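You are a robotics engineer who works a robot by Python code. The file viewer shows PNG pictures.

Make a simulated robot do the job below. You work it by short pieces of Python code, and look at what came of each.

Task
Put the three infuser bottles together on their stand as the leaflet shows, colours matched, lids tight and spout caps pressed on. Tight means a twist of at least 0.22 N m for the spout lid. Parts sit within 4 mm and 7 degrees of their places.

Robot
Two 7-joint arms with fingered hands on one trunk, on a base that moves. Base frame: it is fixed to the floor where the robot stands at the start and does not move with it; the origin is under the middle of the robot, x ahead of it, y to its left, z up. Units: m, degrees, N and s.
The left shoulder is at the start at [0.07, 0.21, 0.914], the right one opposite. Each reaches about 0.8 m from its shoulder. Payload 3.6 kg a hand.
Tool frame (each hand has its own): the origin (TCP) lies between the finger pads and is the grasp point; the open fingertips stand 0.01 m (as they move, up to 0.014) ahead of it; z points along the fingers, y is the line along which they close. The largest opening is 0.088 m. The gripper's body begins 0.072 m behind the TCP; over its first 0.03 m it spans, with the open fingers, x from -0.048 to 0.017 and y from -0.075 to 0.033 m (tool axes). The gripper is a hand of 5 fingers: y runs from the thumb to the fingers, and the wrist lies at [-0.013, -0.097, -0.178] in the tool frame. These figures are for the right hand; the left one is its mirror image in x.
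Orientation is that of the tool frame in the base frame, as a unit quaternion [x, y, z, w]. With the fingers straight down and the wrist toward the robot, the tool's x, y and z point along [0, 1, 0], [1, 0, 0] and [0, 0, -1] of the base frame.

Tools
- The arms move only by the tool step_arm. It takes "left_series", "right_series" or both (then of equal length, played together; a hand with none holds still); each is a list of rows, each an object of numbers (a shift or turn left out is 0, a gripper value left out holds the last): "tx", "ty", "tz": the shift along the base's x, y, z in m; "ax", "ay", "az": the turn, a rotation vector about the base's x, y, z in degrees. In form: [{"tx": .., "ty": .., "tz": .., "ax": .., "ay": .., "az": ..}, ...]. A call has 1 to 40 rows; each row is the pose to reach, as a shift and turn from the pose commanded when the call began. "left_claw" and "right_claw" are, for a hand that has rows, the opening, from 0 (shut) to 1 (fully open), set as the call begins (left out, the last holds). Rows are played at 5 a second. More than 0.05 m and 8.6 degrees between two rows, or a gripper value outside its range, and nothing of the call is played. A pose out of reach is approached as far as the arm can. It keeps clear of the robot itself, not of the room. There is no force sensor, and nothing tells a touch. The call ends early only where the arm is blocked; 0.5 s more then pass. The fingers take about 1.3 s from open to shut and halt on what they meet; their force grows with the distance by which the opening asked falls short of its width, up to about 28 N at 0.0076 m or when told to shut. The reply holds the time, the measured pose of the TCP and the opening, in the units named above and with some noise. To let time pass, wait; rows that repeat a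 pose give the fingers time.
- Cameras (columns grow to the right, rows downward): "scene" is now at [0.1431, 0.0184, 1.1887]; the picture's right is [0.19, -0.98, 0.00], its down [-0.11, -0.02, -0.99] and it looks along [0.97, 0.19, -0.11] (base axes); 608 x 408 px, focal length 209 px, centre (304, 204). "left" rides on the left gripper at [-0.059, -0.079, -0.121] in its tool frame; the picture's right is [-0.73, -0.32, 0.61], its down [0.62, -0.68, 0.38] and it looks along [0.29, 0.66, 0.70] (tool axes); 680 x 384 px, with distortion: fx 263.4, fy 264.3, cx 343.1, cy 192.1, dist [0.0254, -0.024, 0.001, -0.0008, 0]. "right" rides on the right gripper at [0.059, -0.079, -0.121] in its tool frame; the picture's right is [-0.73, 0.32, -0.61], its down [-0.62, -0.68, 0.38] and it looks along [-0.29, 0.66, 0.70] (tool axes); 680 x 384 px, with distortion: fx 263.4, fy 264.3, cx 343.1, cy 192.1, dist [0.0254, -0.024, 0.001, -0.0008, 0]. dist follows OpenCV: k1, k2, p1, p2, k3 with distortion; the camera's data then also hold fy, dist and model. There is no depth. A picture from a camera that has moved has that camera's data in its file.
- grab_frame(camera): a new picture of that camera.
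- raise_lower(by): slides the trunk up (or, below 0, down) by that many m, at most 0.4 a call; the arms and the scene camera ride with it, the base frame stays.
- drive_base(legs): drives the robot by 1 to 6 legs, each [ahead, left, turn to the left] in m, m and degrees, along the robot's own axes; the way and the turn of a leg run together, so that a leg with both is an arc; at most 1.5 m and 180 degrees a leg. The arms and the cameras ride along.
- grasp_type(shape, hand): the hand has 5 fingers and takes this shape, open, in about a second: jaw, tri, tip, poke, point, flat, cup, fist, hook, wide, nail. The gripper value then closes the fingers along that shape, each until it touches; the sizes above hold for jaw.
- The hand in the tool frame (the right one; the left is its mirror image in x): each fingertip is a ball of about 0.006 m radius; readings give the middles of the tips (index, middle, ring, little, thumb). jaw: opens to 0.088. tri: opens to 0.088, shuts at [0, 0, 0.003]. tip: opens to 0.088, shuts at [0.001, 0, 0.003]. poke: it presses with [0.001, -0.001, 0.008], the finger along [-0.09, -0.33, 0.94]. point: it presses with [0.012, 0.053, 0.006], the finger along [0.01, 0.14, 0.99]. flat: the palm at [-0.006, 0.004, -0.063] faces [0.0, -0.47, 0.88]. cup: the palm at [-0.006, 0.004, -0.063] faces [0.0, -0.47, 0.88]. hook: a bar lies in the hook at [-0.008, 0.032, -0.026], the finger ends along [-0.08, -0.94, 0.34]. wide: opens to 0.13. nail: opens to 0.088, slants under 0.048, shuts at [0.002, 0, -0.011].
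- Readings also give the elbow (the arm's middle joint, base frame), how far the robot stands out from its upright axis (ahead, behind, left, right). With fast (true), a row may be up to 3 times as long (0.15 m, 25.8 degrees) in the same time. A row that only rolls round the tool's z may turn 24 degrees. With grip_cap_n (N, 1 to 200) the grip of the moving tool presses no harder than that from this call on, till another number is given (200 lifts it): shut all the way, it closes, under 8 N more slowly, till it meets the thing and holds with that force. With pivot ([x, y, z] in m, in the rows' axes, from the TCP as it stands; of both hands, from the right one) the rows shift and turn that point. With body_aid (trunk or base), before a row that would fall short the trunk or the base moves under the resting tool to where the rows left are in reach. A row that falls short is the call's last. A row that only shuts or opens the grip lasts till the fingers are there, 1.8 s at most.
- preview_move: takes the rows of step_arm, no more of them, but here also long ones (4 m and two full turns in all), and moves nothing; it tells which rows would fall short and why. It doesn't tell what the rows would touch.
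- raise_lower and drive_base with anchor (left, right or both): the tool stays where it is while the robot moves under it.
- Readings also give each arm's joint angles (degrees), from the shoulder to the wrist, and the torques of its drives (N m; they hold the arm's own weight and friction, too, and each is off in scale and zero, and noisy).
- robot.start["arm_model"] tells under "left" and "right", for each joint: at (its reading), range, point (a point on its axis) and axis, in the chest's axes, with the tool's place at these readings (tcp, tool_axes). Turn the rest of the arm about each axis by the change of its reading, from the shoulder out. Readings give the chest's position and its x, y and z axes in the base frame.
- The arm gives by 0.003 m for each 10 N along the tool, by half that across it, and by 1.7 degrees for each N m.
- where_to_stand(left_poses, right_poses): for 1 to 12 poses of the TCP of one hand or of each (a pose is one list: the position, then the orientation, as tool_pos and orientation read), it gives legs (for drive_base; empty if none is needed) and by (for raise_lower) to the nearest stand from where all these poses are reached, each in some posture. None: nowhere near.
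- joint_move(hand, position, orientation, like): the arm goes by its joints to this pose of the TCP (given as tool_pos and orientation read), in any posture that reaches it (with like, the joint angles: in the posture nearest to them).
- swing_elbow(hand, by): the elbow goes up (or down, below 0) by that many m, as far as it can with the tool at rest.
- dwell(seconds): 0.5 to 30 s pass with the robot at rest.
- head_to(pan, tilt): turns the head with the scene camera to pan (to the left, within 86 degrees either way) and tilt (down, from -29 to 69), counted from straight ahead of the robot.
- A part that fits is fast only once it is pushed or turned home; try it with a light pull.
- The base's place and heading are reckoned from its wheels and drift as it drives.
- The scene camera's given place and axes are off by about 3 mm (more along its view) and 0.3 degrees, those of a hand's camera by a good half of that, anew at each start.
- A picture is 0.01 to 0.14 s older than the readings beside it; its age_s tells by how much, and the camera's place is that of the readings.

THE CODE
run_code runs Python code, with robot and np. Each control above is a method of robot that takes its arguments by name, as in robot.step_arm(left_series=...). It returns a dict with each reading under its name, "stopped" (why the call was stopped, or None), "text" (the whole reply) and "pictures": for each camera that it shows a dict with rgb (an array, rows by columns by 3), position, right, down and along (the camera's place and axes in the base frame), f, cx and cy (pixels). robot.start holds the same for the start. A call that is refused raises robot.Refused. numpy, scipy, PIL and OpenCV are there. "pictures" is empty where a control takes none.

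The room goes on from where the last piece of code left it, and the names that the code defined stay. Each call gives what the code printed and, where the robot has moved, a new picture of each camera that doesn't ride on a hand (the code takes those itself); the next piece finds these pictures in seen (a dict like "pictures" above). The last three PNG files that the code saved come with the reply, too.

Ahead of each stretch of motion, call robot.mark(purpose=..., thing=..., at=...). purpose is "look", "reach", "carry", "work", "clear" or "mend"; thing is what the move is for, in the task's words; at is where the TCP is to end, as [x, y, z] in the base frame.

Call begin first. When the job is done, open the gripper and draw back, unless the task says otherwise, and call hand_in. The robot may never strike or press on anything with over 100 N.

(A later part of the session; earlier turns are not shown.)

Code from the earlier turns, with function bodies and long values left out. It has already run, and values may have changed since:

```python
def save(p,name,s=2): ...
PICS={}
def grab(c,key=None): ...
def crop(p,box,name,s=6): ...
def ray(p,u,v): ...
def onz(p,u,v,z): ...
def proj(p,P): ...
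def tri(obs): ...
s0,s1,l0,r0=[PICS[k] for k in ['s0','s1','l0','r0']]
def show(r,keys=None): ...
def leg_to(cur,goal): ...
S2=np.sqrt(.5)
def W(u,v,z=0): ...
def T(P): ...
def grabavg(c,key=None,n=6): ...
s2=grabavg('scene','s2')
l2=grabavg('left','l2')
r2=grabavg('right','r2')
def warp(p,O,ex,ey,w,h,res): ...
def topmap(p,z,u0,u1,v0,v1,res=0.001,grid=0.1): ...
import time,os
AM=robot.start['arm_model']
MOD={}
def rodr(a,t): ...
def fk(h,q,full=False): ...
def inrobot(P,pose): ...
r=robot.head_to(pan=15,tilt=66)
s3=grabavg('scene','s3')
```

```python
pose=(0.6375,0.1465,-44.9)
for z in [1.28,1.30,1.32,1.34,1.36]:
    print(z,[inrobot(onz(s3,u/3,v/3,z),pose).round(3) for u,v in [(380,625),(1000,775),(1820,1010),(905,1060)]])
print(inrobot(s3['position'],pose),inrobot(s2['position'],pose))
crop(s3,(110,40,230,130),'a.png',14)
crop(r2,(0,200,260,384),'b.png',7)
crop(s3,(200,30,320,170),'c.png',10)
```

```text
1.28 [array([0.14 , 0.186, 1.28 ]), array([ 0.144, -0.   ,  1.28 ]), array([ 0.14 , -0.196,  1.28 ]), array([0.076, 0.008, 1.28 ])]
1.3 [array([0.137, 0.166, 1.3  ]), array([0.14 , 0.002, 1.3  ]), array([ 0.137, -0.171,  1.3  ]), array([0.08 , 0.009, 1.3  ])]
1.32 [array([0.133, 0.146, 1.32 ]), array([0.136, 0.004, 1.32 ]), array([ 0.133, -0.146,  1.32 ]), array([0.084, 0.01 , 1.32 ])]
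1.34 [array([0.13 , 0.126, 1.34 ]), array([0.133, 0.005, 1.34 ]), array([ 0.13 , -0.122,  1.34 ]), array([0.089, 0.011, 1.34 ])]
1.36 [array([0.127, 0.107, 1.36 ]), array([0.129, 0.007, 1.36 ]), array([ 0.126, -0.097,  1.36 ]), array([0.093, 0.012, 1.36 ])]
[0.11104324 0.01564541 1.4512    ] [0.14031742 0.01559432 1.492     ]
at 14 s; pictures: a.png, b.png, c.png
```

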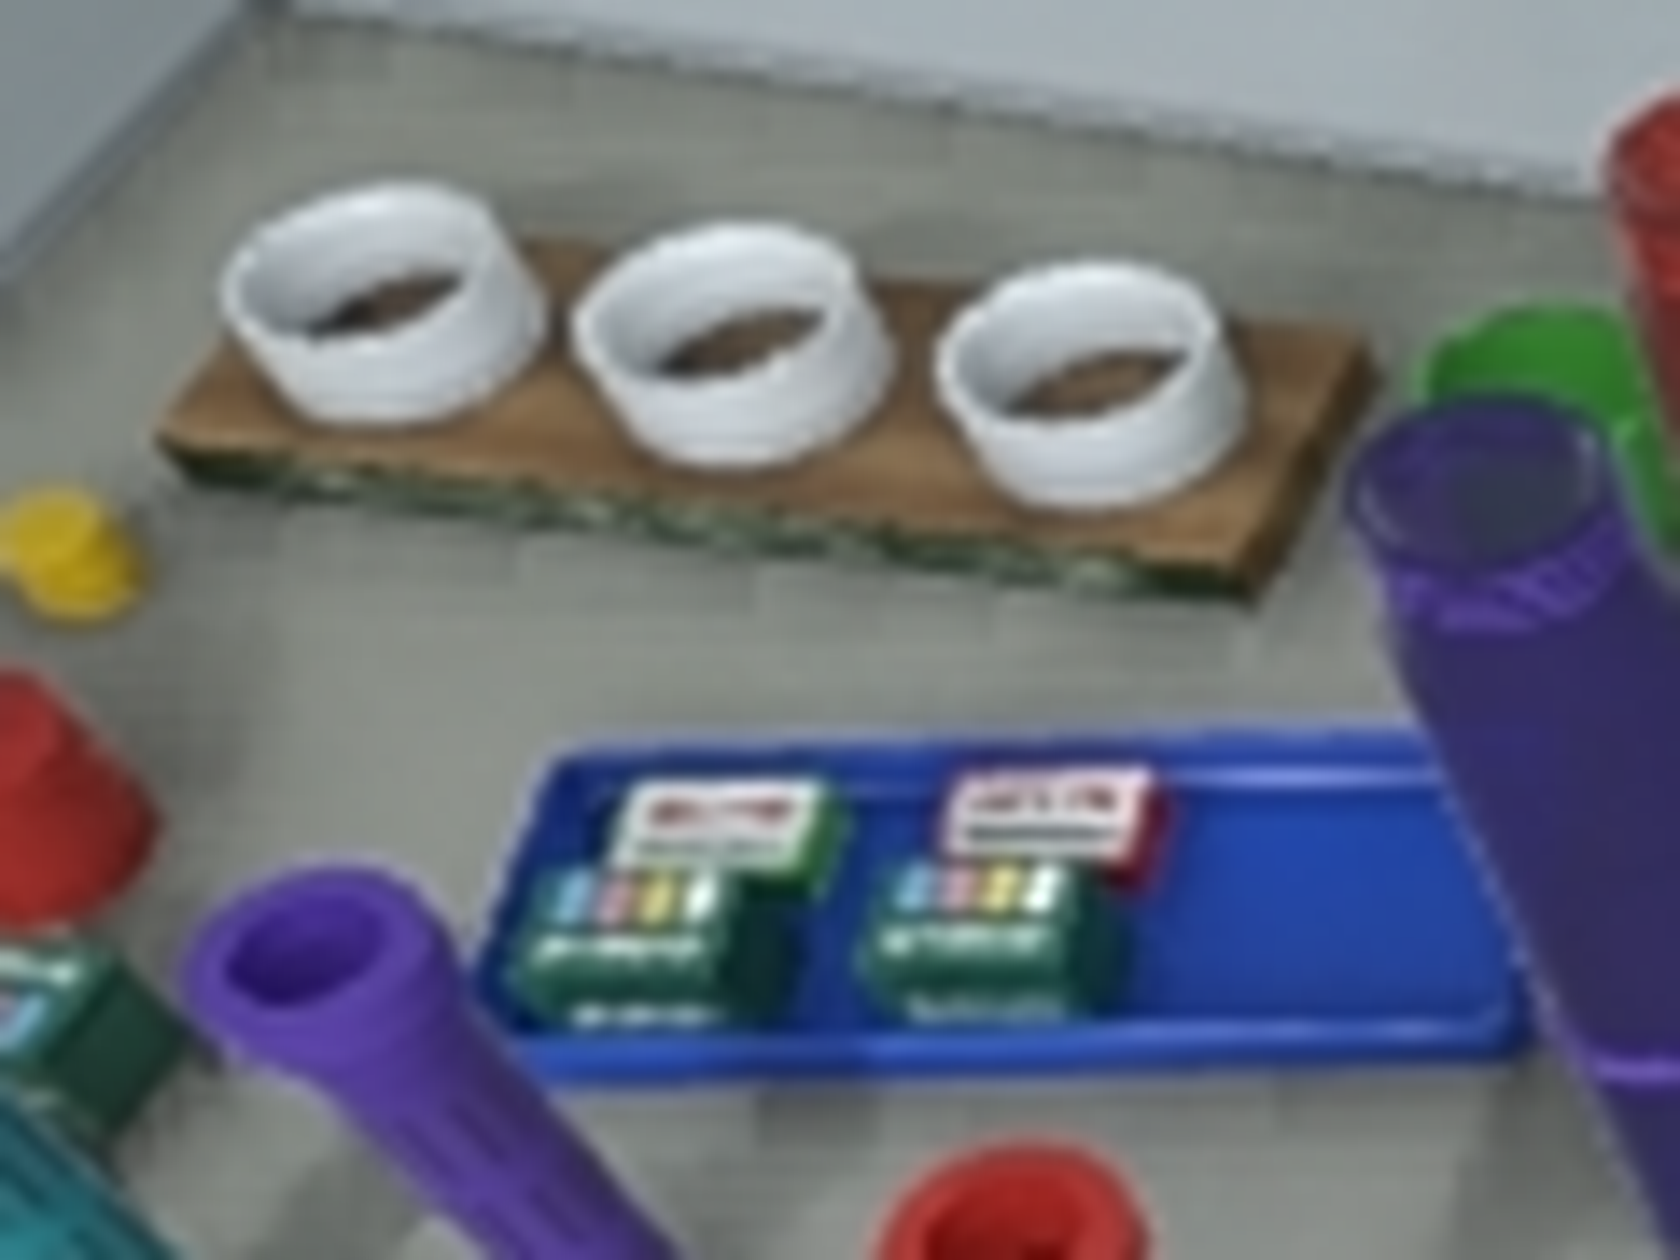

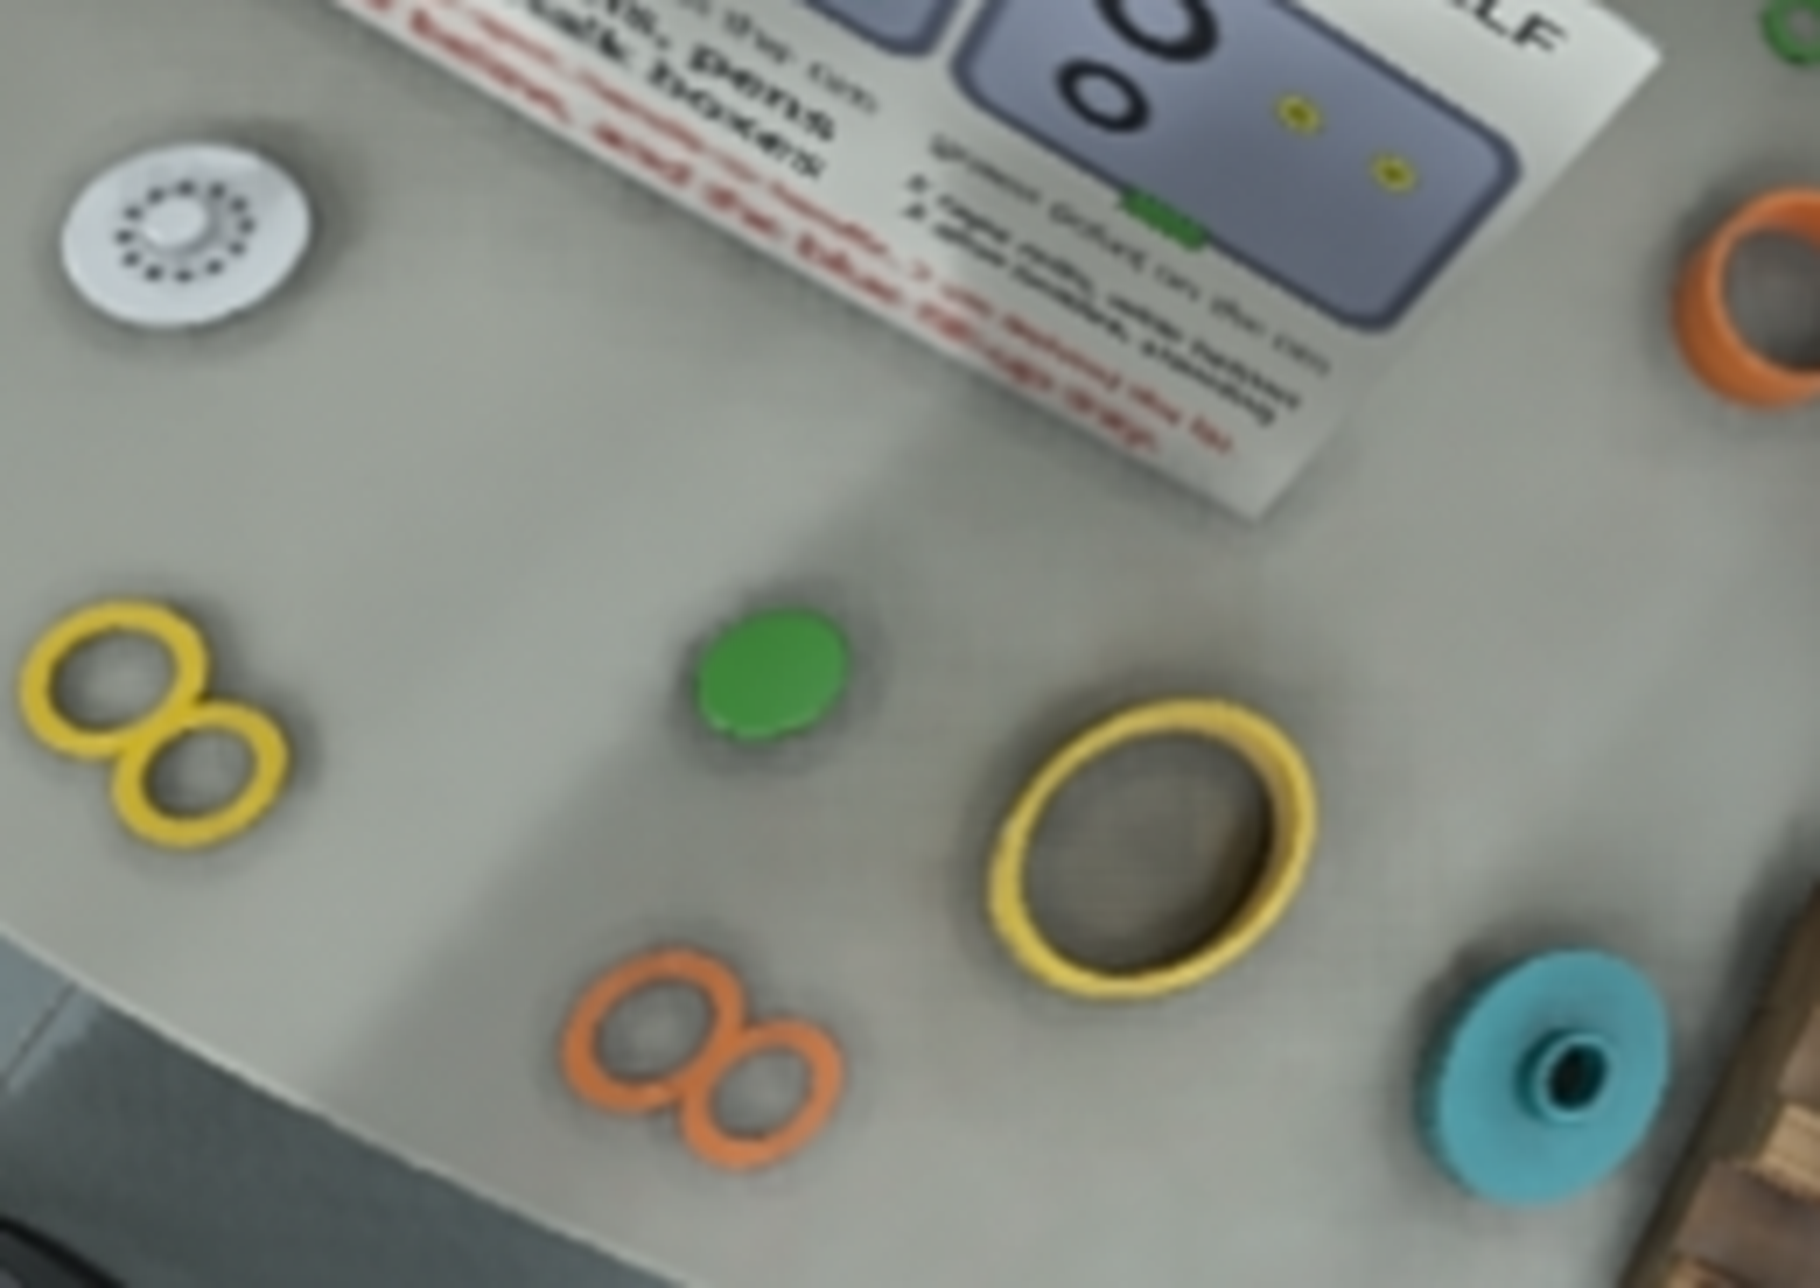

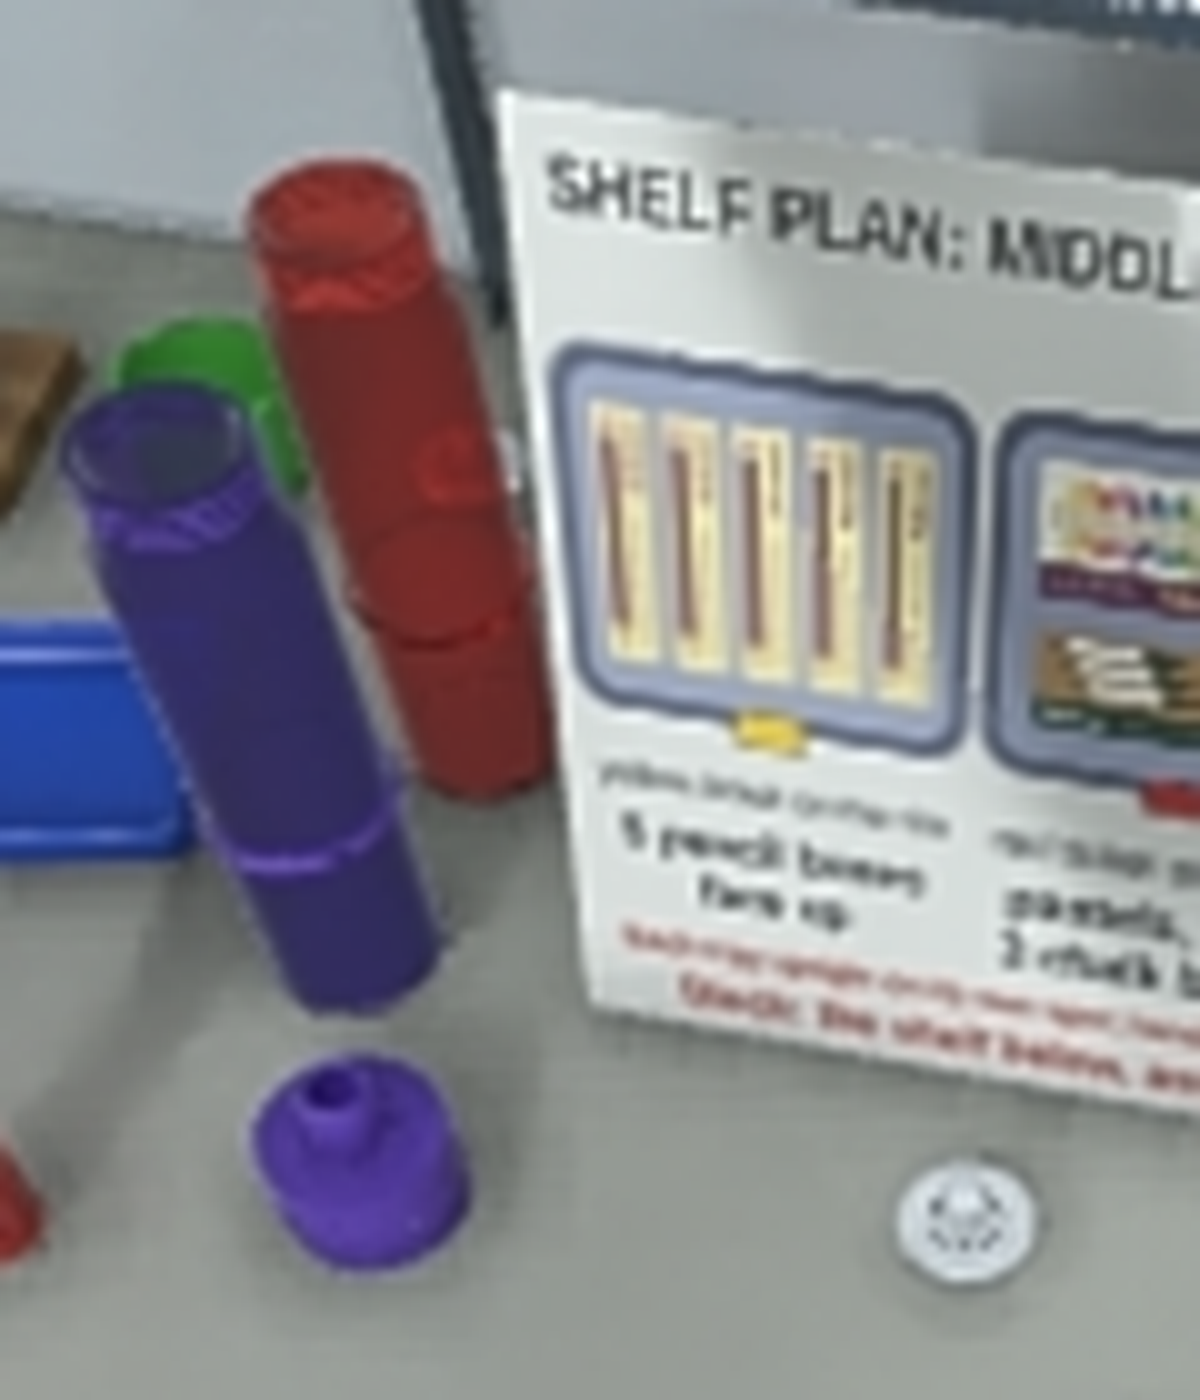

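```python
lib=r'''
import numpy as np, cv2
from scipy.spatial.transform import Rotation as Rot, Slerp
from scipy.optimize import least_squares
from scipy import ndimage as ndi
RTW=np.array([[S2,-S2,0],[S2,S2,0],[0,0,1.]])   # odom -> table frame (u,v,z)
DR=np.zeros(3)   # drift correction: du,dv,dheading(deg), applied after RTW
def Rz(a): a=np.radians(a); return np.array([[np.cos(a),-np.sin(a),0],[np.sin(a),np.cos(a),0],[0,0,1]])
def Rx(a): return rodr(np.array([1.,0,0]),np.radians(a))
def Ry(a): return rodr(np.array([0,1.,0]),np.radians(a))
def ROW(): return Rz(DR[2])@RTW
def o2w(P): return ROW()@np.asarray(P,float)+np.array([DR[0],DR[1],0])
def w2o(P): return ROW().T@(np.asarray(P,float)-np.array([DR[0],DR[1],0]))
ST={}; CMD={}
def upd(r,sync=False):
    for k,v in r.items():
        if k not in('pictures','arm_model'): ST[k]=v
    if sync:
        for h in (['left','right'] if sync is True else [sync]):
            CMD[h]=(np.array(ST[h+'_tool_pos']),Rot.from_quat(ST[h+'_orientation']).as_matrix())
    if r.get('stopped'): print('STOPPED:',r['stopped'])
    return r
def tcp(h): return o2w(ST[h+'_tool_pos']),ROW()@Rot.from_quat(ST[h+'_orientation']).as_matrix()
def cmd(h): return o2w(CMD[h][0]),ROW()@CMD[h][1]
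def qj(h): return np.array(ST[h+'_joint angles'])
def basepose():
    x,y,h=ST['robot x, y, heading'];P=o2w([x,y,0]);return np.array([P[0],P[1],h+45+DR[2]])
def chest(): 
    U,_,V=np.linalg.svd(np.array(ST['chest axes']).T)
    return o2w(ST['chest position']),ROW()@(U@V)
def chest_at(u,v,hd,z): return np.array([u,v,z])+Rz(hd)@np.array([0.003,0,0]),Rz(hd)
def towp(p):
    q=dict(p);q['position']=o2w(p['position'])
    for k in('right','down','along'): q[k]=ROW()@np.array(p[k])
    return q
def shot(c,key=None,n=4):
    p=grabavg(c,None,n)
    Rm=np.stack([p['right'],p['down'],p['along']],1);U,_,V=np.linalg.svd(Rm);Rm=U@V
    p['right'],p['down'],p['along']=Rm.T
    p=towp(p);p['cam']=c;p['raw']=dict(p)
    if c!='scene': p['tcp']=tcp(c)
    p=calib(p)
    if key: PICS[key]=p
    return p
CAL={c:np.zeros(6) for c in('scene','left','right')}
def calib(p,x=None):
    x=CAL[p['cam']] if x is None else x
    r=p['raw'];q=dict(p)
    Rm=np.stack([r['right'],r['down'],r['along']],1)
    q['position']=r['position']+Rm@x[:3]
    Rm=Rm@Rot.from_rotvec(x[3:]).as_matrix()
    q['right'],q['down'],q['along']=Rm.T
    return q
# orientations
def Rdown(yaw,tilt=0,side=0):
    # fingers down, tool y at heading yaw; tilt: fingers lean toward +tool y; side: lean toward heading yaw+90
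    return Rz(yaw)@Rx(side)@Ry(-tilt)@np.array([[0,1.,0],[1,0,0],[0,0,-1]])
def Rside(h,yaw,pitch=0):
    # tool z at heading yaw, pitched down; camera on top
    R0=np.array([[0,0,1.],[0,-1,0],[1,0,0]]) if h=='right' else np.array([[0,0,1.],[0,1,0],[-1,0,0]])
    return Rz(yaw)@Ry(pitch)@R0
def ik(h,P,R,ch,q0,iters=60,bias=0.0):
    m=MOD[h];Pc=ch[1].T@(P-ch[0]);Rc=ch[1].T@R;q=np.array(q0,float);lo,hi=m['rng'].T
    for it in range(iters):
        p,r,pts,axs=fk(h,q,True)
        E=Rc@r.T;w=0.5*np.array([E[2,1]-E[1,2],E[0,2]-E[2,0],E[1,0]-E[0,1]]);s=np.linalg.norm(w);an=np.arctan2(s,(np.trace(E)-1)/2)
        w=w/s*an if s>1e-9 else w
        e=np.r_[Pc-p,0.2*w]
        if np.linalg.norm(e)<2e-4 and (bias==0 or it>12):break
        J=np.vstack([np.cross(axs,p-pts).T,0.2*axs.T])
        ne=np.linalg.norm(e)
        if ne>0.1:e=e*0.1/ne
        for _ in range(2):
            Ji=J.T@np.linalg.inv(J@J.T+1e-4*np.eye(6));dq=Ji@e
            bad=((q<=lo+1e-6)&(dq<0))|((q>=hi-1e-6)&(dq>0))
            if not bad.any():break
            J=J*(~bad)
        if bias and it<12:
            g=np.clip((lo+20-q)/20,0,None)**2-np.clip((q-hi+20)/20,0,None)**2
            dq=dq+(np.eye(7)-Ji@J)@(g*bias)
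        q=np.clip(q+np.degrees(dq),lo,hi)
    return q,np.linalg.norm(e)
def margin(h,q): lo,hi=MOD[h]['rng'].T; return np.minimum(q-lo,hi-q)
Z0=0.856
OBS={}
def box(c,half,R=np.eye(3)): return ('b',np.array(c,float),np.array(half,float),R)
def cyl(u,v,r,z1,z0=None): return ('c',np.array([u,v]),r,Z0 if z0 is None else z0,z1)
def sdf(o,P):
    if o[0]=='b':
        d=np.abs((P-o[1])@o[3])-o[2]
    else:
        d=np.stack([np.linalg.norm(P[:,:2]-o[1],axis=1)-o[2],np.abs(P[:,2]-(o[3]+o[4])/2)-(o[4]-o[3])/2],1)
    return np.linalg.norm(np.maximum(d,0),axis=1)+np.minimum(d.max(1),0)
def handsph(h,w=0.088):
    a=w/2+0.006;S=[];N=[]
    def add(n,p,r):S.append(list(p)+[r]);N.append(n)
    add('flange',(-0.013,-0.064,-0.134),0.044);add('flange',(-0.013,-0.05,-0.115),0.036)
    for x in(-0.03,0.0):
        add('palm',(x,-0.025,-0.09),0.022);add('palm',(x,0.003,-0.08),0.02);add('palm',(x,0.022,-0.066),0.016)
    for x,zt in((0.005,0.002),(-0.009,0.003),(-0.023,0),(-0.036,-0.016)):
        add('tip',(x,a,zt),0.0065);add('fing',(x*1.1,a*0.7+0.016,zt-0.02),0.009);add('fing',(x*1.15,0.03+a*0.25,-0.044),0.011)
    add('tip',(0,-a,0.001),0.0065);add('thumb',(0,-a*0.8-0.008,-0.02),0.01);add('thumb',(0,-0.025-a*0.35,-0.045),0.014);add('thumb',(0,-0.035,-0.068),0.019)
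    add('cam',(0.063,-0.089,-0.132),0.028);add('cam',(0.035,-0.08,-0.135),0.014)
    S=np.array(S)
    if h=='left':S[:,0]*=-1
    return S,N
def spheres(h,q,ch,w=0.088,held=None):
    p,r,pts,axs=fk(h,q,True);S=[];N=[]
    for a,b,r0,r1,n,nm in((1,3,0.06,0.055,6,'upper'),(3,4,0.058,0.05,2,'elbow'),(4,5,0.05,0.045,5,'fore'),(5,6,0.05,0.045,2,'wrist')):
        for t in np.linspace(0,1,n):
            S.append(list(pts[a]*(1-t)+pts[b]*t)+[r0*(1-t)+r1*t]);N.append(nm)
    H,HN=handsph(h,w)
    if held is not None: H=np.vstack([H,held]);HN=HN+['held']*len(held)
    S=np.vstack([np.array(S),np.c_[H[:,:3]@r.T+p,H[:,3]]]);N=N+HN
    S[:,:3]=S[:,:3]@ch[1].T+ch[0]
    return S,N
def clear(h,q,ch,w=0.088,held=None,skip=(),alld=False):
    S,N=spheres(h,q,ch,w,held);out=[];N=np.array(N)
    ob=dict(OBS);ob['CHEST']=box(ch[0]+ch[1]@np.array([0.02,0,-0.25]),(0.115,0.145,0.31),ch[1]);ob['HEAD']=box(ch[0]+ch[1]@np.array([0.06,0,0.22]),(0.1,0.1,0.13),ch[1])
    for k,o in ob.items():
        if k in skip:continue
        d=sdf(o,S[:,:3])-S[:,3]
        if k=='table': d[(N=='tip')|(N=='held')|(N=='fing')|(N=='thumb')]+=0.03
        if k in('CHEST','HEAD'): d[:3]=1
        i=d.argmin();out.append((round(float(d[i]),3),k,str(N[i])))
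    out.sort()
    return out if alld else out[0]
def iks(h,P,R,ch,n=14,seed=0,w=0.088,skip=(),held=None):
    rng=np.random.default_rng(seed);lo,hi=MOD[h]['rng'].T;res=[]
    for i in range(n):
        q0=np.array([rng.uniform(-20,80),rng.uniform(10,90),rng.uniform(-70,70),rng.uniform(30,110),rng.uniform(-120,120),rng.uniform(-60,60),rng.uniform(-140,140)])
        q,e=ik(h,P,R,ch,q0,bias=0.1)
        if e<1e-3: res.append((q,margin(h,q)[[0,1,2,4,5,6]].min(),clear(h,q,ch,w,held,skip)))
    return res
def elbow(h,q,ch): return ch[1]@fk(h,q,True)[2][3]+ch[0]
def interp(poses,step=0.04,ang=7.0,rnd=0.0,ease=True,n=None):
    # smooth rows through poses [(P,R),...] (first = start)
    Ps=np.array([p[0] for p in poses]);Rs=Rot.from_matrix([p[1] for p in poses])
    seg=[max(np.linalg.norm(Ps[i+1]-Ps[i])/step,np.degrees((Rs[i+1]*Rs[i].inv()).magnitude())/ang,1e-3) for i in range(len(Ps)-1)]
    s=np.r_[0,np.cumsum(seg)];L=s[-1]
    if n is None: n=int(np.ceil(L+(1.0 if ease and L>2 else 0)))
    n=max(n,1)
    v=np.ones(n)
    if ease and n>3: v[0]=0.55;v[-1]=0.45
    t=np.minimum(np.cumsum(v)/v.sum()*L,L);sl=Slerp(s,Rs)
    out=[]
    for x in t:
        k=min(rnd,x,L-x)
        xs=np.clip(x+k*np.array([-1,-.5,0,.5,1]),0,L)
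        out.append((np.array([np.interp(xs,s,Ps[:,j]).mean() for j in range(3)]),sl(xs).mean().as_matrix()))
    return out
def torows(h,path):
    P0,R0=cmd(h);rows=[];M=ROW().T
    for P,R in path:
        d=M@(P-P0);a=M@np.degrees(Rot.from_matrix(R@R0.T).as_rotvec())
        rows.append(dict(tx=float(d[0]),ty=float(d[1]),tz=float(d[2]),ax=float(a[0]),ay=float(a[1]),az=float(a[2])))
    return rows
def simulate(h,path,q=None,ch=None,w=0.088,held=None,skip=(),verbose=True):
    q=qj(h) if q is None else q;ch=chest() if ch is None else ch;worst={};em=0;mm=(999,0,0);qs=[]
    for i,(P,R) in enumerate(path):
        q,e=ik(h,P,R,ch,q,bias=0.03);em=max(em,e);qs.append(q)
        m=margin(h,q);m[3]+=10
        if m.min()<mm[0]:mm=(round(m.min()),int(m.argmin())+1,i)
        for d,k,n in clear(h,q,ch,w,held,skip,True)[:4]:
            if k not in worst or d<worst[k][0]:worst[k]=(d,k,n,i)
    ws=sorted(worst.values())
    if verbose:print(h,'n',len(path),'ikerr %.4f'%em,'jmargin',mm,'clear',ws[:4],'q',q.round().tolist())
    return dict(err=em,margin=mm[0],clear=ws[0][0],q=q,qs=qs,ws=ws)
def preview(**paths):
    r=robot.preview_move(**{h+'_series':torows(h,p) for h,p in paths.items()})
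    print('preview:',r['text'][:600]);return r
def play(left=None,right=None,lc=None,rc=None,quiet=False,**kw):
    paths={h:list(p) for h,p in(('left',left),('right',right)) if p is not None}
    n=max(len(p) for p in paths.values())
    for h in paths: paths[h]+= [paths[h][-1]]*(n-len(paths[h]))
    for i in range(0,n,40):
        a={h+'_series':torows(h,p[i:i+40]) for h,p in paths.items()}
        if lc is not None:a['left_claw']=float(lc)
        if rc is not None:a['right_claw']=float(rc)
        r=upd(robot.step_arm(**a,**kw))
        for h,p in paths.items():
            P,R=p[i:i+40][-1];CMD[h]=(w2o(P),ROW().T@R)
            Pm,Rm=tcp(h);er=Pm-P;ea=np.degrees(Rot.from_matrix(Rm@R.T).as_rotvec())
            if r['stopped']: upd({},h)
            if not quiet: print(h,'at',Pm.round(4),'err mm',(er*1000).round(1),'deg',ea.round(1),'w',ST[h+'_width'],'q',np.round(qj(h)).tolist())
        if r['stopped']: print(r['text'][:400]);break
    return r
def to(h,*wps,**kw): return interp([cmd(h)]+list(wps),**kw)
def mark(purpose,thing,P): robot.mark(purpose=purpose,thing=thing,at=[round(float(x),4) for x in w2o(P)])
def drive(*goals,**kw):
    cur=basepose();legs=[]
    for g in goals: legs.append(leg_to(cur,g));cur=g
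    r=upd(robot.drive_base(legs=legs,**kw),True);print('base',basepose().round(3));return r
def trunk(z,**kw):
    r=upd(robot.raise_lower(by=float(z-ST['chest position'][2]),**kw),True);print('chest z',ST['chest position'][2]);return r
def jmove(h,P,R,like=None):
    a=dict(hand=h,position=[float(x) for x in w2o(P)],orientation=[float(x) for x in Rot.from_matrix(ROW().T@R).as_quat()])
    if like is not None:a['like']=[float(x) for x in like]
    r=upd(robot.joint_move(**a));CMD[h]=(w2o(P),ROW().T@R)
    if r['stopped']:upd({},h)
    print(h,'at',tcp(h)[0].round(4),'q',np.round(qj(h)).tolist());return r
def head(pan,tilt): return upd(robot.head_to(pan=float(pan),tilt=float(tilt)))
def shape(h,s): return upd(robot.grasp_type(shape=s,hand=h))
'''
open('lib1.py','w').write(lib);exec(lib)
RT=Rz(1.7)
OBS['table']=box((1.045,0.3,0.82),(0.305,1.36,0.036),RT);OBS['table']=box((1.06,0.3,0.82),(0.305,1.36,0.036),RT)
OBS['ltable']=box((0.0,1.32,0.82),(0.72,0.31,0.036),RT)
OBS['wall']=box((1.45,0.66,1.2),(0.1,2,1),RT);OBS['lwall']=box((1.0,1.755,1.2),(2,0.1,1),RT)
OBS['shelf']=box((1.253,0.661,1.097),(0.1,0.392,0.008),RT)
OBS['leaflet']=box((1.235,0.807,1.237),(0.008,0.21,0.15),RT@Ry(29))
OBS['easel']=box((1.26,0.46,1.23),(0.1,0.15,0.13),RT)
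OBS['board']=box((0.998,0.664,0.988),(0.004,0.21,0.136),RT@Ry(18.3))
OBS['boardback']=box((1.04,0.665,0.93),(0.045,0.2,0.075),RT)
OBS['rates']=box((1.17,-0.06,1.05),(0.17,0.225,0.2),RT)
OBS['digits']=box((0.885,-0.1,0.9),(0.095,0.325,0.055),RT)
OBS['tray']=box((1.012,1.205,0.87),(0.06,0.145,0.018),Rz(16))
OBS['chalk']=box((0.885,1.43,0.87),(0.03,0.035,0.016),RT);OBS['box2']=box((0.825,1.43,0.865),(0.025,0.035,0.01),RT)
OBS['till']=box((0.4,1.53,0.98),(0.33,0.09,0.14),RT)
OBS['pbot']=cyl(0.96,0.967,0.036,1.047);OBS['rbot']=cyl(1.075,0.958,0.036,1.047);OBS['tbot']=cyl(1.063,0.222,0.036,1.047)
OBS['rinf']=cyl(0.809,1.04,0.027,0.969);OBS['pinf']=cyl(0.845,1.235,0.027,0.969);OBS['tinf']=cyl(0.80,1.335,0.027,0.969)
OBS['plid']=cyl(0.852,0.915,0.035,0.905);OBS['tlid']=cyl(0.875,0.28,0.035,0.905);OBS['rlid']=cyl(0.955,1.49,0.035,0.905)
OBS['ysl']=cyl(0.88,0.415,0.039,0.897);OBS['osl']=cyl(1.12,0.35,0.039,0.897);OBS['gsl']=cyl(1.195,1.125,0.039,0.897)
upd(r,True)
for k in ['s2','s3','l2','r2']:
    p=towp(PICS[k]);p['cam']={'s':'scene','l':'left','r':'right'}[k[0]];p['raw']=dict(p);PICS['w'+k]=p
for h in MOD:
    ch=chest();P,R=fk(h,qj(h));print(h,(ch[1]@P+ch[0]-tcp(h)[0]).round(4))
print(basepose())
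rr=preview(right=to('right',(np.array([0.88,0.52,1.15]),Rdown(30))))
print(rr.keys(),rr['text'])
```

```text
left [-0.0015  0.0005  0.0011]
right [-0.0012  0.0011  0.0032]
[0.34718943 0.55437172 0.1       ]
preview: every row is in reach
right fingertips at the last pose, as now bent (base frame): [[1.038, -0.262, 1.149], [1.036, -0.276, 1.148], [1.032, -0.29, 1.151], [1.027, -0.302, 1.167], [0.941, -0.241, 1.15]]
dict_keys(['stopped', 'text', 'every row is in reach', 'right fingertips at the last pose, as now bent (base frame)', 'pictures']) every row is in reach
right fingertips at the last pose, as now bent (base frame): [[1.038, -0.262, 1.149], [1.036, -0.276, 1.148], [1.032, -0.29, 1.151], [1.027, -0.302, 1.167], [0.941, -0.241, 1.15]]
at 14 s; pictures: scene
```

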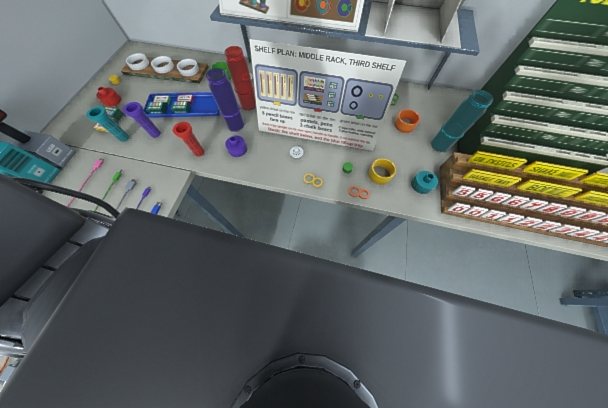

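```python
np.set_printoptions(suppress=True,linewidth=170)
def best(h,P,R,ch,n=6,**kw):
    res=iks(h,np.array(P,float),R,ch,n=n,**kw)
    if not res:return None
    res.sort(key=lambda t:-min(t[1]/400,t[2][0],0.05))
    return res[0]
def fmt(b): return None if b is None else (b[0].round().astype(int).tolist(),round(b[1]),b[2])
t=time.time()
for bp in [(0.57,0.76,0),(0.58,0.77,-15),(0.56,0.75,20)]:
  for z in (1.08,1.16):
    ch=chest_at(*bp,z)
    for nm,P in dict(mid=(1.18,1.385,0.885),ycap=(1.053,1.536,0.868)).items():
        for yaw,tilt in((35,0),(35,12),(0,10)):
            print(bp,z,nm,yaw,tilt,fmt(best('left',P,Rdown(yaw,tilt),ch,n=3)))
print(time.time()-t)
```

```text
(0.57, 0.76, 0) 1.08 mid 35 0 ([67, 50, -29, 38, -140, 65, -169], 3, (-0.003, 'pinf', 'elbow'))
(0.57, 0.76, 0) 1.08 mid 35 12 ([113, 25, 143, 58, -99, -18, -62], 4, (0.041, 'table', 'tip'))
(0.57, 0.76, 0) 1.08 mid 0 10 ([90, 34, 107, 26, -61, -63, -73], 18, (0.043, 'table', 'tip'))
(0.57, 0.76, 0) 1.08 ycap 35 0 None
(0.57, 0.76, 0) 1.08 ycap 35 12 ([103, 48, 133, 37, -92, -37, -68], 14, (0.01, 'rlid', 'thumb'))
(0.57, 0.76, 0) 1.08 ycap 0 10 None
(0.57, 0.76, 0) 1.16 mid 35 0 ([90, 51, -131, 30, 118, -34, 14], 16, (0.05, 'table', 'tip'))
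(0.57, 0.76, 0) 1.16 mid 35 12 ([101, 27, 147, 52, -81, -17, -77], 0, (0.041, 'table', 'tip'))
(0.57, 0.76, 0) 1.16 mid 0 10 None
(0.57, 0.76, 0) 1.16 ycap 35 0 None
(0.57, 0.76, 0) 1.16 ycap 35 12 ([59, 67, -73, 21, 118, -29, -28], 46, (0.01, 'rlid', 'thumb'))
(0.57, 0.76, 0) 1.16 ycap 0 10 None
(0.58, 0.77, -15) 1.08 mid 35 0 ([-36, 121, -27, 59, 153, -23, 5], 11, (0.05, 'table', 'tip'))
(0.58, 0.77, -15) 1.08 mid 35 12 ([-32, 126, -37, 73, 155, 0, 8], 9, (0.041, 'table', 'tip'))
(0.58, 0.77, -15) 1.08 mid 0 10 ([-37, 114, -30, 50, 33, 37, 100], 29, (0.043, 'table', 'tip'))
(0.58, 0.77, -15) 1.08 ycap 35 0 ([72, 89, -89, 21, 120, -49, -24], 32, (0.016, 'rlid', 'thumb'))
(0.58, 0.77, -15) 1.08 ycap 35 12 ([-9, 107, -63, 48, 32, 22, 115], 40, (0.01, 'rlid', 'thumb'))
(0.58, 0.77, -15) 1.08 ycap 0 10 None
(0.58, 0.77, -15) 1.16 mid 35 0 ([-54, 116, -14, 55, 153, -17, 4], 11, (0.05, 'table', 'tip'))
(0.58, 0.77, -15) 1.16 mid 35 12 ([110, 41, 135, 68, -57, -25, -103], 12, (0.041, 'table', 'tip'))
(0.58, 0.77, -15) 1.16 mid 0 10 ([83, 46, 116, 43, -53, -66, -93], 15, (0.043, 'table', 'tip'))
(0.58, 0.77, -15) 1.16 ycap 35 0 None
(0.58, 0.77, -15) 1.16 ycap 35 12 ([-27, 94, -39, 38, 26, 19, 113], 39, (0.01, 'rlid', 'thumb'))
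(0.58, 0.77, -15) 1.16 ycap 0 10 None
(0.56, 0.75, 20) 1.08 mid 35 0 None
(0.56, 0.75, 20) 1.08 mid 35 12 None
(0.56, 0.75, 20) 1.08 mid 0 10 None
(0.56, 0.75, 20) 1.08 ycap 35 0 None
(0.56, 0.75, 20) 1.08 ycap 35 12 None
(0.56, 0.75, 20) 1.08 ycap 0 10 None
(0.56, 0.75, 20) 1.16 mid 35 0 None
(0.56, 0.75, 20) 1.16 mid 35 12 None
(0.56, 0.75, 20) 1.16 mid 0 10 None
(0.56, 0.75, 20) 1.16 ycap 35 0 None
(0.56, 0.75, 20) 1.16 ycap 35 12 None
(0.56, 0.75, 20) 1.16 ycap 0 10 None
3.6798205375671387
at 14 s; pictures: none, as the robot has not moved
```

```python
def search(h,P,bps,zs,Rs,skip=(),w=0.04,top=5,n=3):
    out=[]
    for bp in bps:
        for z in zs:
            ch=chest_at(*bp,z)
            for k,R in Rs.items():
                b=best(h,P,R,ch,n=n,skip=skip,w=w)
                if b: out.append((min(b[1]/400,b[2][0]),bp,z,k,fmt(b)))
    out.sort(key=lambda t:-t[0])
    for o in out[:top]:print(o[1:])
sk=('pbot','rbot','tbot','rinf','pinf','tinf','osl','gsl','ysl')
t=time.time()
print('disc2');search('left',(1.262,0.687,0.868),[(0.565,0.77,-15),(0.57,0.72,0),(0.56,0.75,-30)],[1.05,1.15],{(y,t,s):Rdown(y,t,s) for y in(-60,-80,-100) for t in(0,15,30) for s in (0,20)},sk,top=8)
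print('gloop');search('right',(1.24,0.403,0.862),[(0.57,0.53,0),(0.55,0.5,0)],[1.1,1.2],{(y,t,s):Rdown(y,t,s) for y in(0,20,45,70,90) for t in(0,15) for s in (0,-15)},sk,top=8)
print(time.time()-t)
```

```text
disc2
((0.56, 0.75, -30), 1.05, (-60, 30, 0), ([59, 64, -62, 88, 97, -24, -21], 57, (0.022, 'table', 'tip')))
((0.56, 0.75, -30), 1.05, (-100, 30, 20), ([91, 54, -111, 59, -4, 55, 64], 26, (0.022, 'shelf', 'elbow')))
((0.565, 0.77, -15), 1.05, (-60, 30, 0), ([80, 38, -88, 73, 113, -19, -31], 51, (0.021, 'boardback', 'fore')))
((0.56, 0.75, -30), 1.05, (-60, 15, 0), ([66, 58, -61, 83, 86, -45, -12], 36, (0.02, 'boardback', 'fore')))
((0.56, 0.75, -30), 1.05, (-80, 30, 20), ([104, 60, -126, 82, 8, 23, 62], 21, (0.019, 'shelf', 'fore')))
((0.565, 0.77, -15), 1.05, (-80, 30, 20), ([101, 30, -129, 65, 26, 28, 55], 18, (0.017, 'shelf', 'fore')))
((0.565, 0.77, -15), 1.05, (-100, 30, 20), ([89, 19, -117, 30, 6, 65, 62], 16, (0.017, 'board', 'elbow')))
((0.56, 0.75, -30), 1.05, (-80, 30, 0), ([99, 56, -121, 69, 2, 38, 87], 26, (0.015, 'shelf', 'elbow')))
gloop
((0.55, 0.5, 0), 1.1, (90, 15, -15), ([85, 7, -128, 13, 3, 71, 69], 10, (0.022, 'table', 'tip')))
((0.55, 0.5, 0), 1.2, (70, 15, -15), ([85, 15, -135, 41, 18, 34, 65], 12, (0.02, 'shelf', 'fore')))
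((0.55, 0.5, 0), 1.1, (70, 15, 0), ([92, 13, -137, 32, 10, 54, 91], 10, (0.017, 'shelf', 'fore')))
((0.57, 0.53, 0), 1.1, (90, 15, -15), ([92, 21, -127, 39, -1, 60, 67], 20, (0.015, 'rates', 'elbow')))
((0.57, 0.53, 0), 1.2, (70, 15, 0), ([76, -6, 113, 24, -52, -75, -107], 6, (0.015, 'shelf', 'fore')))
((0.57, 0.53, 0), 1.1, (70, 15, 0), ([97, 21, -136, 46, 8, 49, 88], 11, (0.014, 'rates', 'elbow')))
((0.57, 0.53, 0), 1.2, (70, 15, -15), ([87, 23, -134, 52, 16, 30, 61], 13, (0.013, 'rates', 'elbow')))
((0.57, 0.53, 0), 1.1, (70, 15, -15), ([104, 25, -143, 65, -160, -30, -113], 4, (0.008, 'rates', 'elbow')))
11.745397806167603
at 14 s; pictures: none, as the robot has not moved
```

```python
ch=chest()
def listiks(h,P,R,ch,n=25,**kw):
    res=iks(h,np.array(P,float),R,ch,n=n,**kw)
    res.sort(key=lambda t:elbow(h,t[0],ch)[2])
    for b in res:print(fmt(b),elbow(h,b[0],ch).round(2))
listiks('right',(0.80,0.63,0.862),Rdown(-13),ch,n=14,w=0.05)
print()
listiks('right',(0.82,0.70,1.08),Rdown(30),chest_at(0.37,0.62,0,1.38),n=14,w=0.05)
path=to('right',(np.array([0.80,0.60,1.1]),Rdown(-13)),(np.array([0.80,0.63,0.862]),Rdown(-13)))
simulate('right',path);preview(right=path)
```

```text
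([5, -21, -35, 89, 139, 80, -134], 1, (-0.083, 'CHEST', 'upper')) [0.47 0.47 0.99]
([5, -22, -35, 89, 138, 79, -135], 1, (-0.084, 'CHEST', 'upper')) [0.47 0.47 0.99]
([5, -22, -34, 89, -42, -79, 45], 1, (-0.086, 'CHEST', 'upper')) [0.46 0.48 0.99]
([4, -23, -34, 89, -43, -78, 44], 0, (-0.087, 'CHEST', 'upper')) [0.46 0.48 0.99]
([4, -23, -34, 89, -43, -78, 44], 0, (-0.087, 'CHEST', 'upper')) [0.46 0.48 0.99]
([78, -3, -120, 89, -138, 79, -56], 2, (0.026, 'table', 'tip')) [0.71 0.39 1.19]

([54, 15, -76, 108, 28, -81, 54], 0, (0.071, 'CHEST', 'upper')) [0.69 0.36 1.21]
([55, 15, -77, 108, 28, -80, 54], 1, (0.072, 'CHEST', 'upper')) [0.69 0.36 1.21]
([56, 16, -78, 108, -151, 80, -124], 1, (0.074, 'CHEST', 'upper')) [0.7  0.35 1.22]
([58, 16, -80, 108, -150, 79, -122], 2, (0.077, 'CHEST', 'upper')) [0.7  0.35 1.23]
([70, 17, -92, 108, -145, 72, -113], 9, (0.088, 'CHEST', 'upper')) [0.72 0.35 1.27]
right n 18 ikerr 0.0000 jmargin (4, 6, 0) clear [(0.015, 'HEAD', 'upper', 11), (0.027, 'table', 'tip', 17), (0.031, 'CHEST', 'upper', 12), (0.095, 'board', 'fing', 17)] q [92.0, -14.0, -137.0, 89.0, -124.0, 65.0, -43.0]
preview: every row is in reach
right fingertips at the last pose, as now bent (base frame): [[1.041, -0.159, 0.861], [1.03, -0.167, 0.86], [1.018, -0.175, 0.863], [1.006, -0.18, 0.879], [0.984, -0.078, 0.862]]
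at 14 s; pictures: scene
```

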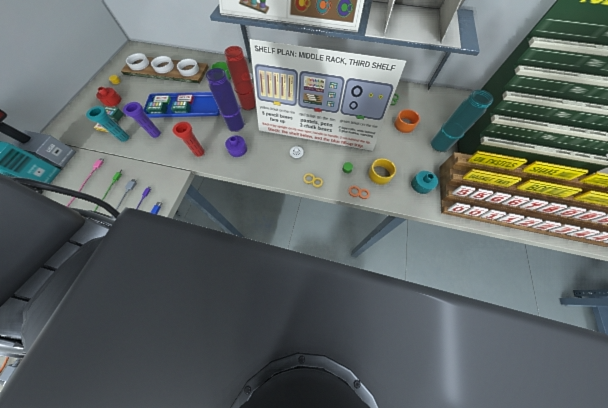

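```python
def family(h,P,R,ch,q0=None,step=6):
    # walk the self-motion of the arm; returns list of q
    res=iks(h,np.array(P,float),R,ch,n=5) if q0 is None else [(ik(h,np.array(P,float),R,ch,q0)[0],)]
    out=[]
    for b in res[:2]:
        for sg in(1,-1):
            q=b[0].copy();prev=None
            for i in range(40):
                p,r,pts,axs=fk(h,q,True);J=np.vstack([np.cross(axs,p-pts).T,0.2*axs.T]);nv=np.linalg.svd(J)[2][-1]
                if prev is None: nv*=sg
                elif nv@prev<0: nv=-nv
                prev=nv;q2,e=ik(h,np.array(P,float),R,ch,np.clip(q+step*nv,*MOD[h]['rng'].T),iters=6)
                if e>1e-3 or margin(h,q2).min()<0.01:break
                q=q2;out.append(q)
    return out
def mg(h,q): m=margin(h,q);m[3]+=10;m[1]+=5;return m.min()
def bestq(h,P,R,ch,q0=None,w=0.05,skip=(),held=None,cap=25):
    fam=family(h,P,R,ch,q0)
    if not fam:return None
    sc=[]
    for q in fam:
        c=clear(h,q,ch,w,held,skip);sc.append((min(mg(h,q),cap,c[0]*800)-elbow(h,q,ch)[2]*5,q,c))
    s,q,c=max(sc,key=lambda t:t[0]);return q,mg(h,q),c
t=time.time()
for bu,z in ((0.30,1.25),(0.30,1.38),(0.38,1.25),(0.38,1.38),(0.24,1.3)):
    ch=chest_at(bu,0.70,0,z)
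    for P in ((0.82,0.70,1.08),(0.82,0.70,0.87)):
        row=[]
        for yaw in(-30,0,30,60,90,120,150):
            fam=family('right',P,Rdown(yaw),ch)
            row.append(round(max([mg('right',q) for q in fam])) if fam else None)
        print(bu,z,P[2],row)
print(time.time()-t)
```

```text
0.3 1.25 1.08 [14, 22, 32, 39, 34, 15, None]
0.3 1.25 0.87 [13, 20, 35, 47, 41, 22, None]
0.3 1.38 1.08 [13, 21, 32, 42, 39, 22, None]
0.3 1.38 0.87 [16, 27, 45, 45, 37, None, None]
0.38 1.25 1.08 [None, 21, 29, 35, 37, 27, 9]
0.38 1.25 0.87 [None, 5, 27, 43, 44, 33, 18]
0.38 1.38 1.08 [11, 15, 22, 31, 41, 31, 17]
0.38 1.38 0.87 [11, 21, 36, 52, 48, 33, 12]
0.24 1.3 1.08 [15, 23, 34, 40, 30, 3, None]
0.24 1.3 0.87 [8, 25, 44, 44, 32, None, None]
12.24475884437561
at 14 s; pictures: none, as the robot has not moved
```

```python
def jsim(h,q1,ch=None,w=0.088,held=None,skip=(),q0=None):
    ch=chest() if ch is None else ch;q0=qj(h) if q0 is None else q0;worst={};Ps=[]
    for t in np.linspace(0,1,25):
        q=q0+(q1-q0)*t;Ps.append(ch[1]@fk(h,q)[0]+ch[0])
        for d,k,n in clear(h,q,ch,w,held,skip,True)[:4]:
            if k not in worst or d<worst[k][0]:worst[k]=(d,k,n,round(t,2))
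    Ps=np.array(Ps);a=Ps[-1]-Ps[0];a/=np.linalg.norm(a)
    print('jsim dev %.3f'%np.linalg.norm(np.cross(Ps-Ps[0],a),axis=1).max(),'zmin %.3f'%Ps[:,2].min(),sorted(worst.values())[:4])
def branch(h,q,sgn):
    q=q.copy()
    if np.sign(q[5])!=sgn:
        q[4]+= -180*np.sign(q[4]);q[5]*=-1;q[6]+= -180*np.sign(q[6])
    return q
mark('reach','yellow loop, to clear a place for the stand',(0.80,0.63,0.95))
drive((0.34,0.70,0));trunk(1.35);head(0,52)
s4=shot('scene','s4');shot('left','l4');shot('right','r4')
ch=chest();P=np.array([0.76,0.60,1.10]);R=Rdown(-5)
q,m,c=bestq('right',P,R,ch);q=branch('right',q,-1);print(q.round(),m,c);jsim('right',q)
save(PICS['l4'],'left.png',2)
```

```text
base [ 0.337  0.697 -0.2  ]
chest z 1.3493
[ 115.   29. -133.  135.   47.  -69.  123.] 11.505950102181075 (0.111, 'CHEST', 'upper')
jsim dev 0.202 zmin 1.100 [(0.096, 'CHEST', 'upper', np.float64(0.0)), (0.111, 'HEAD', 'upper', np.float64(0.0)), (0.153, 'board', 'tip', np.float64(0.83)), (0.185, 'boardback', 'tip', np.float64(0.92))]
at 18 s; pictures: scene, left.png
```

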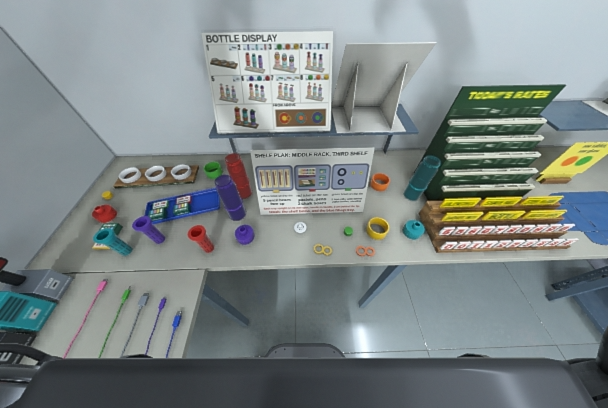

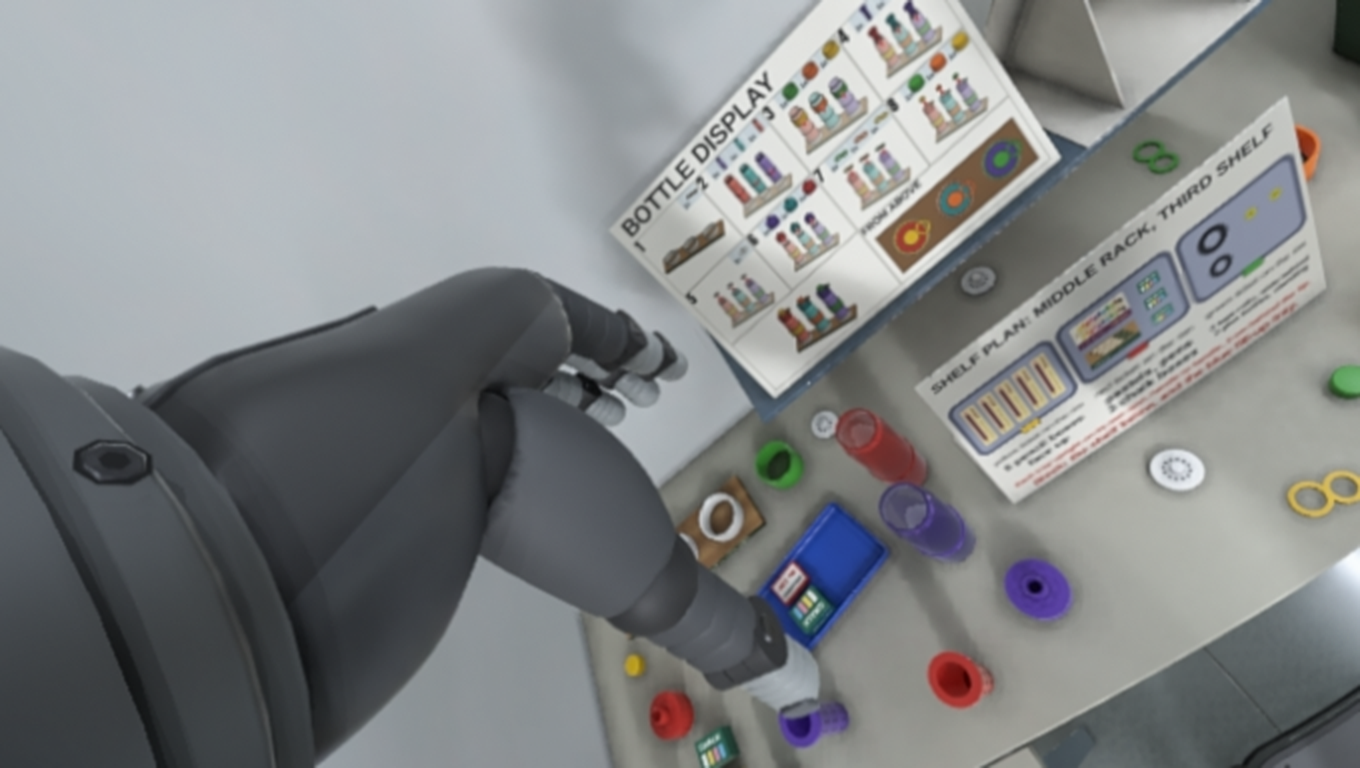

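```python
P=np.array([0.80,0.60,1.05]);R=Rdown(-5)
q,m,c=bestq('right',P,R,ch);q=branch('right',q,-1);print(q.round(),m,c);jsim('right',q)
try:
    jmove('right',P,R,q)
    shape('right','nail')
    print(ST['right_fingertips'],ST['right_width'],ST['stands out'])
    r5=shot('right','r5');s5=shot('scene','s5')
    save(r5,'right.png',2)
except robot.Refused as e: print(e)
```

```text
[ 105.   28. -132.  124.   41.  -66.  119.] 14.625388141686571 (0.116, 'CHEST', 'upper')
jsim dev 0.197 zmin 1.050 [(0.096, 'CHEST', 'upper', np.float64(0.0)), (0.099, 'board', 'tip', np.float64(0.83)), (0.111, 'HEAD', 'upper', np.float64(0.0)), (0.125, 'boardback', 'tip', np.float64(0.92))]
right at [0.7997 0.5996 1.0506] q [104.0, 30.0, -130.0, 125.0, 41.0, -68.0, 118.0]
[[0.0005, 0.0489, 0.0019], [-0.0081, -0.0034, -0.0364], [-0.021, -0.0061, -0.0436], [-0.0312, -0.0073, -0.0473], [0.0012, -0.0501, 0.0001]] 0.0861 [0.541, 0.267, 0.453, 0.416]
at 24 s; pictures: scene, right.png
```

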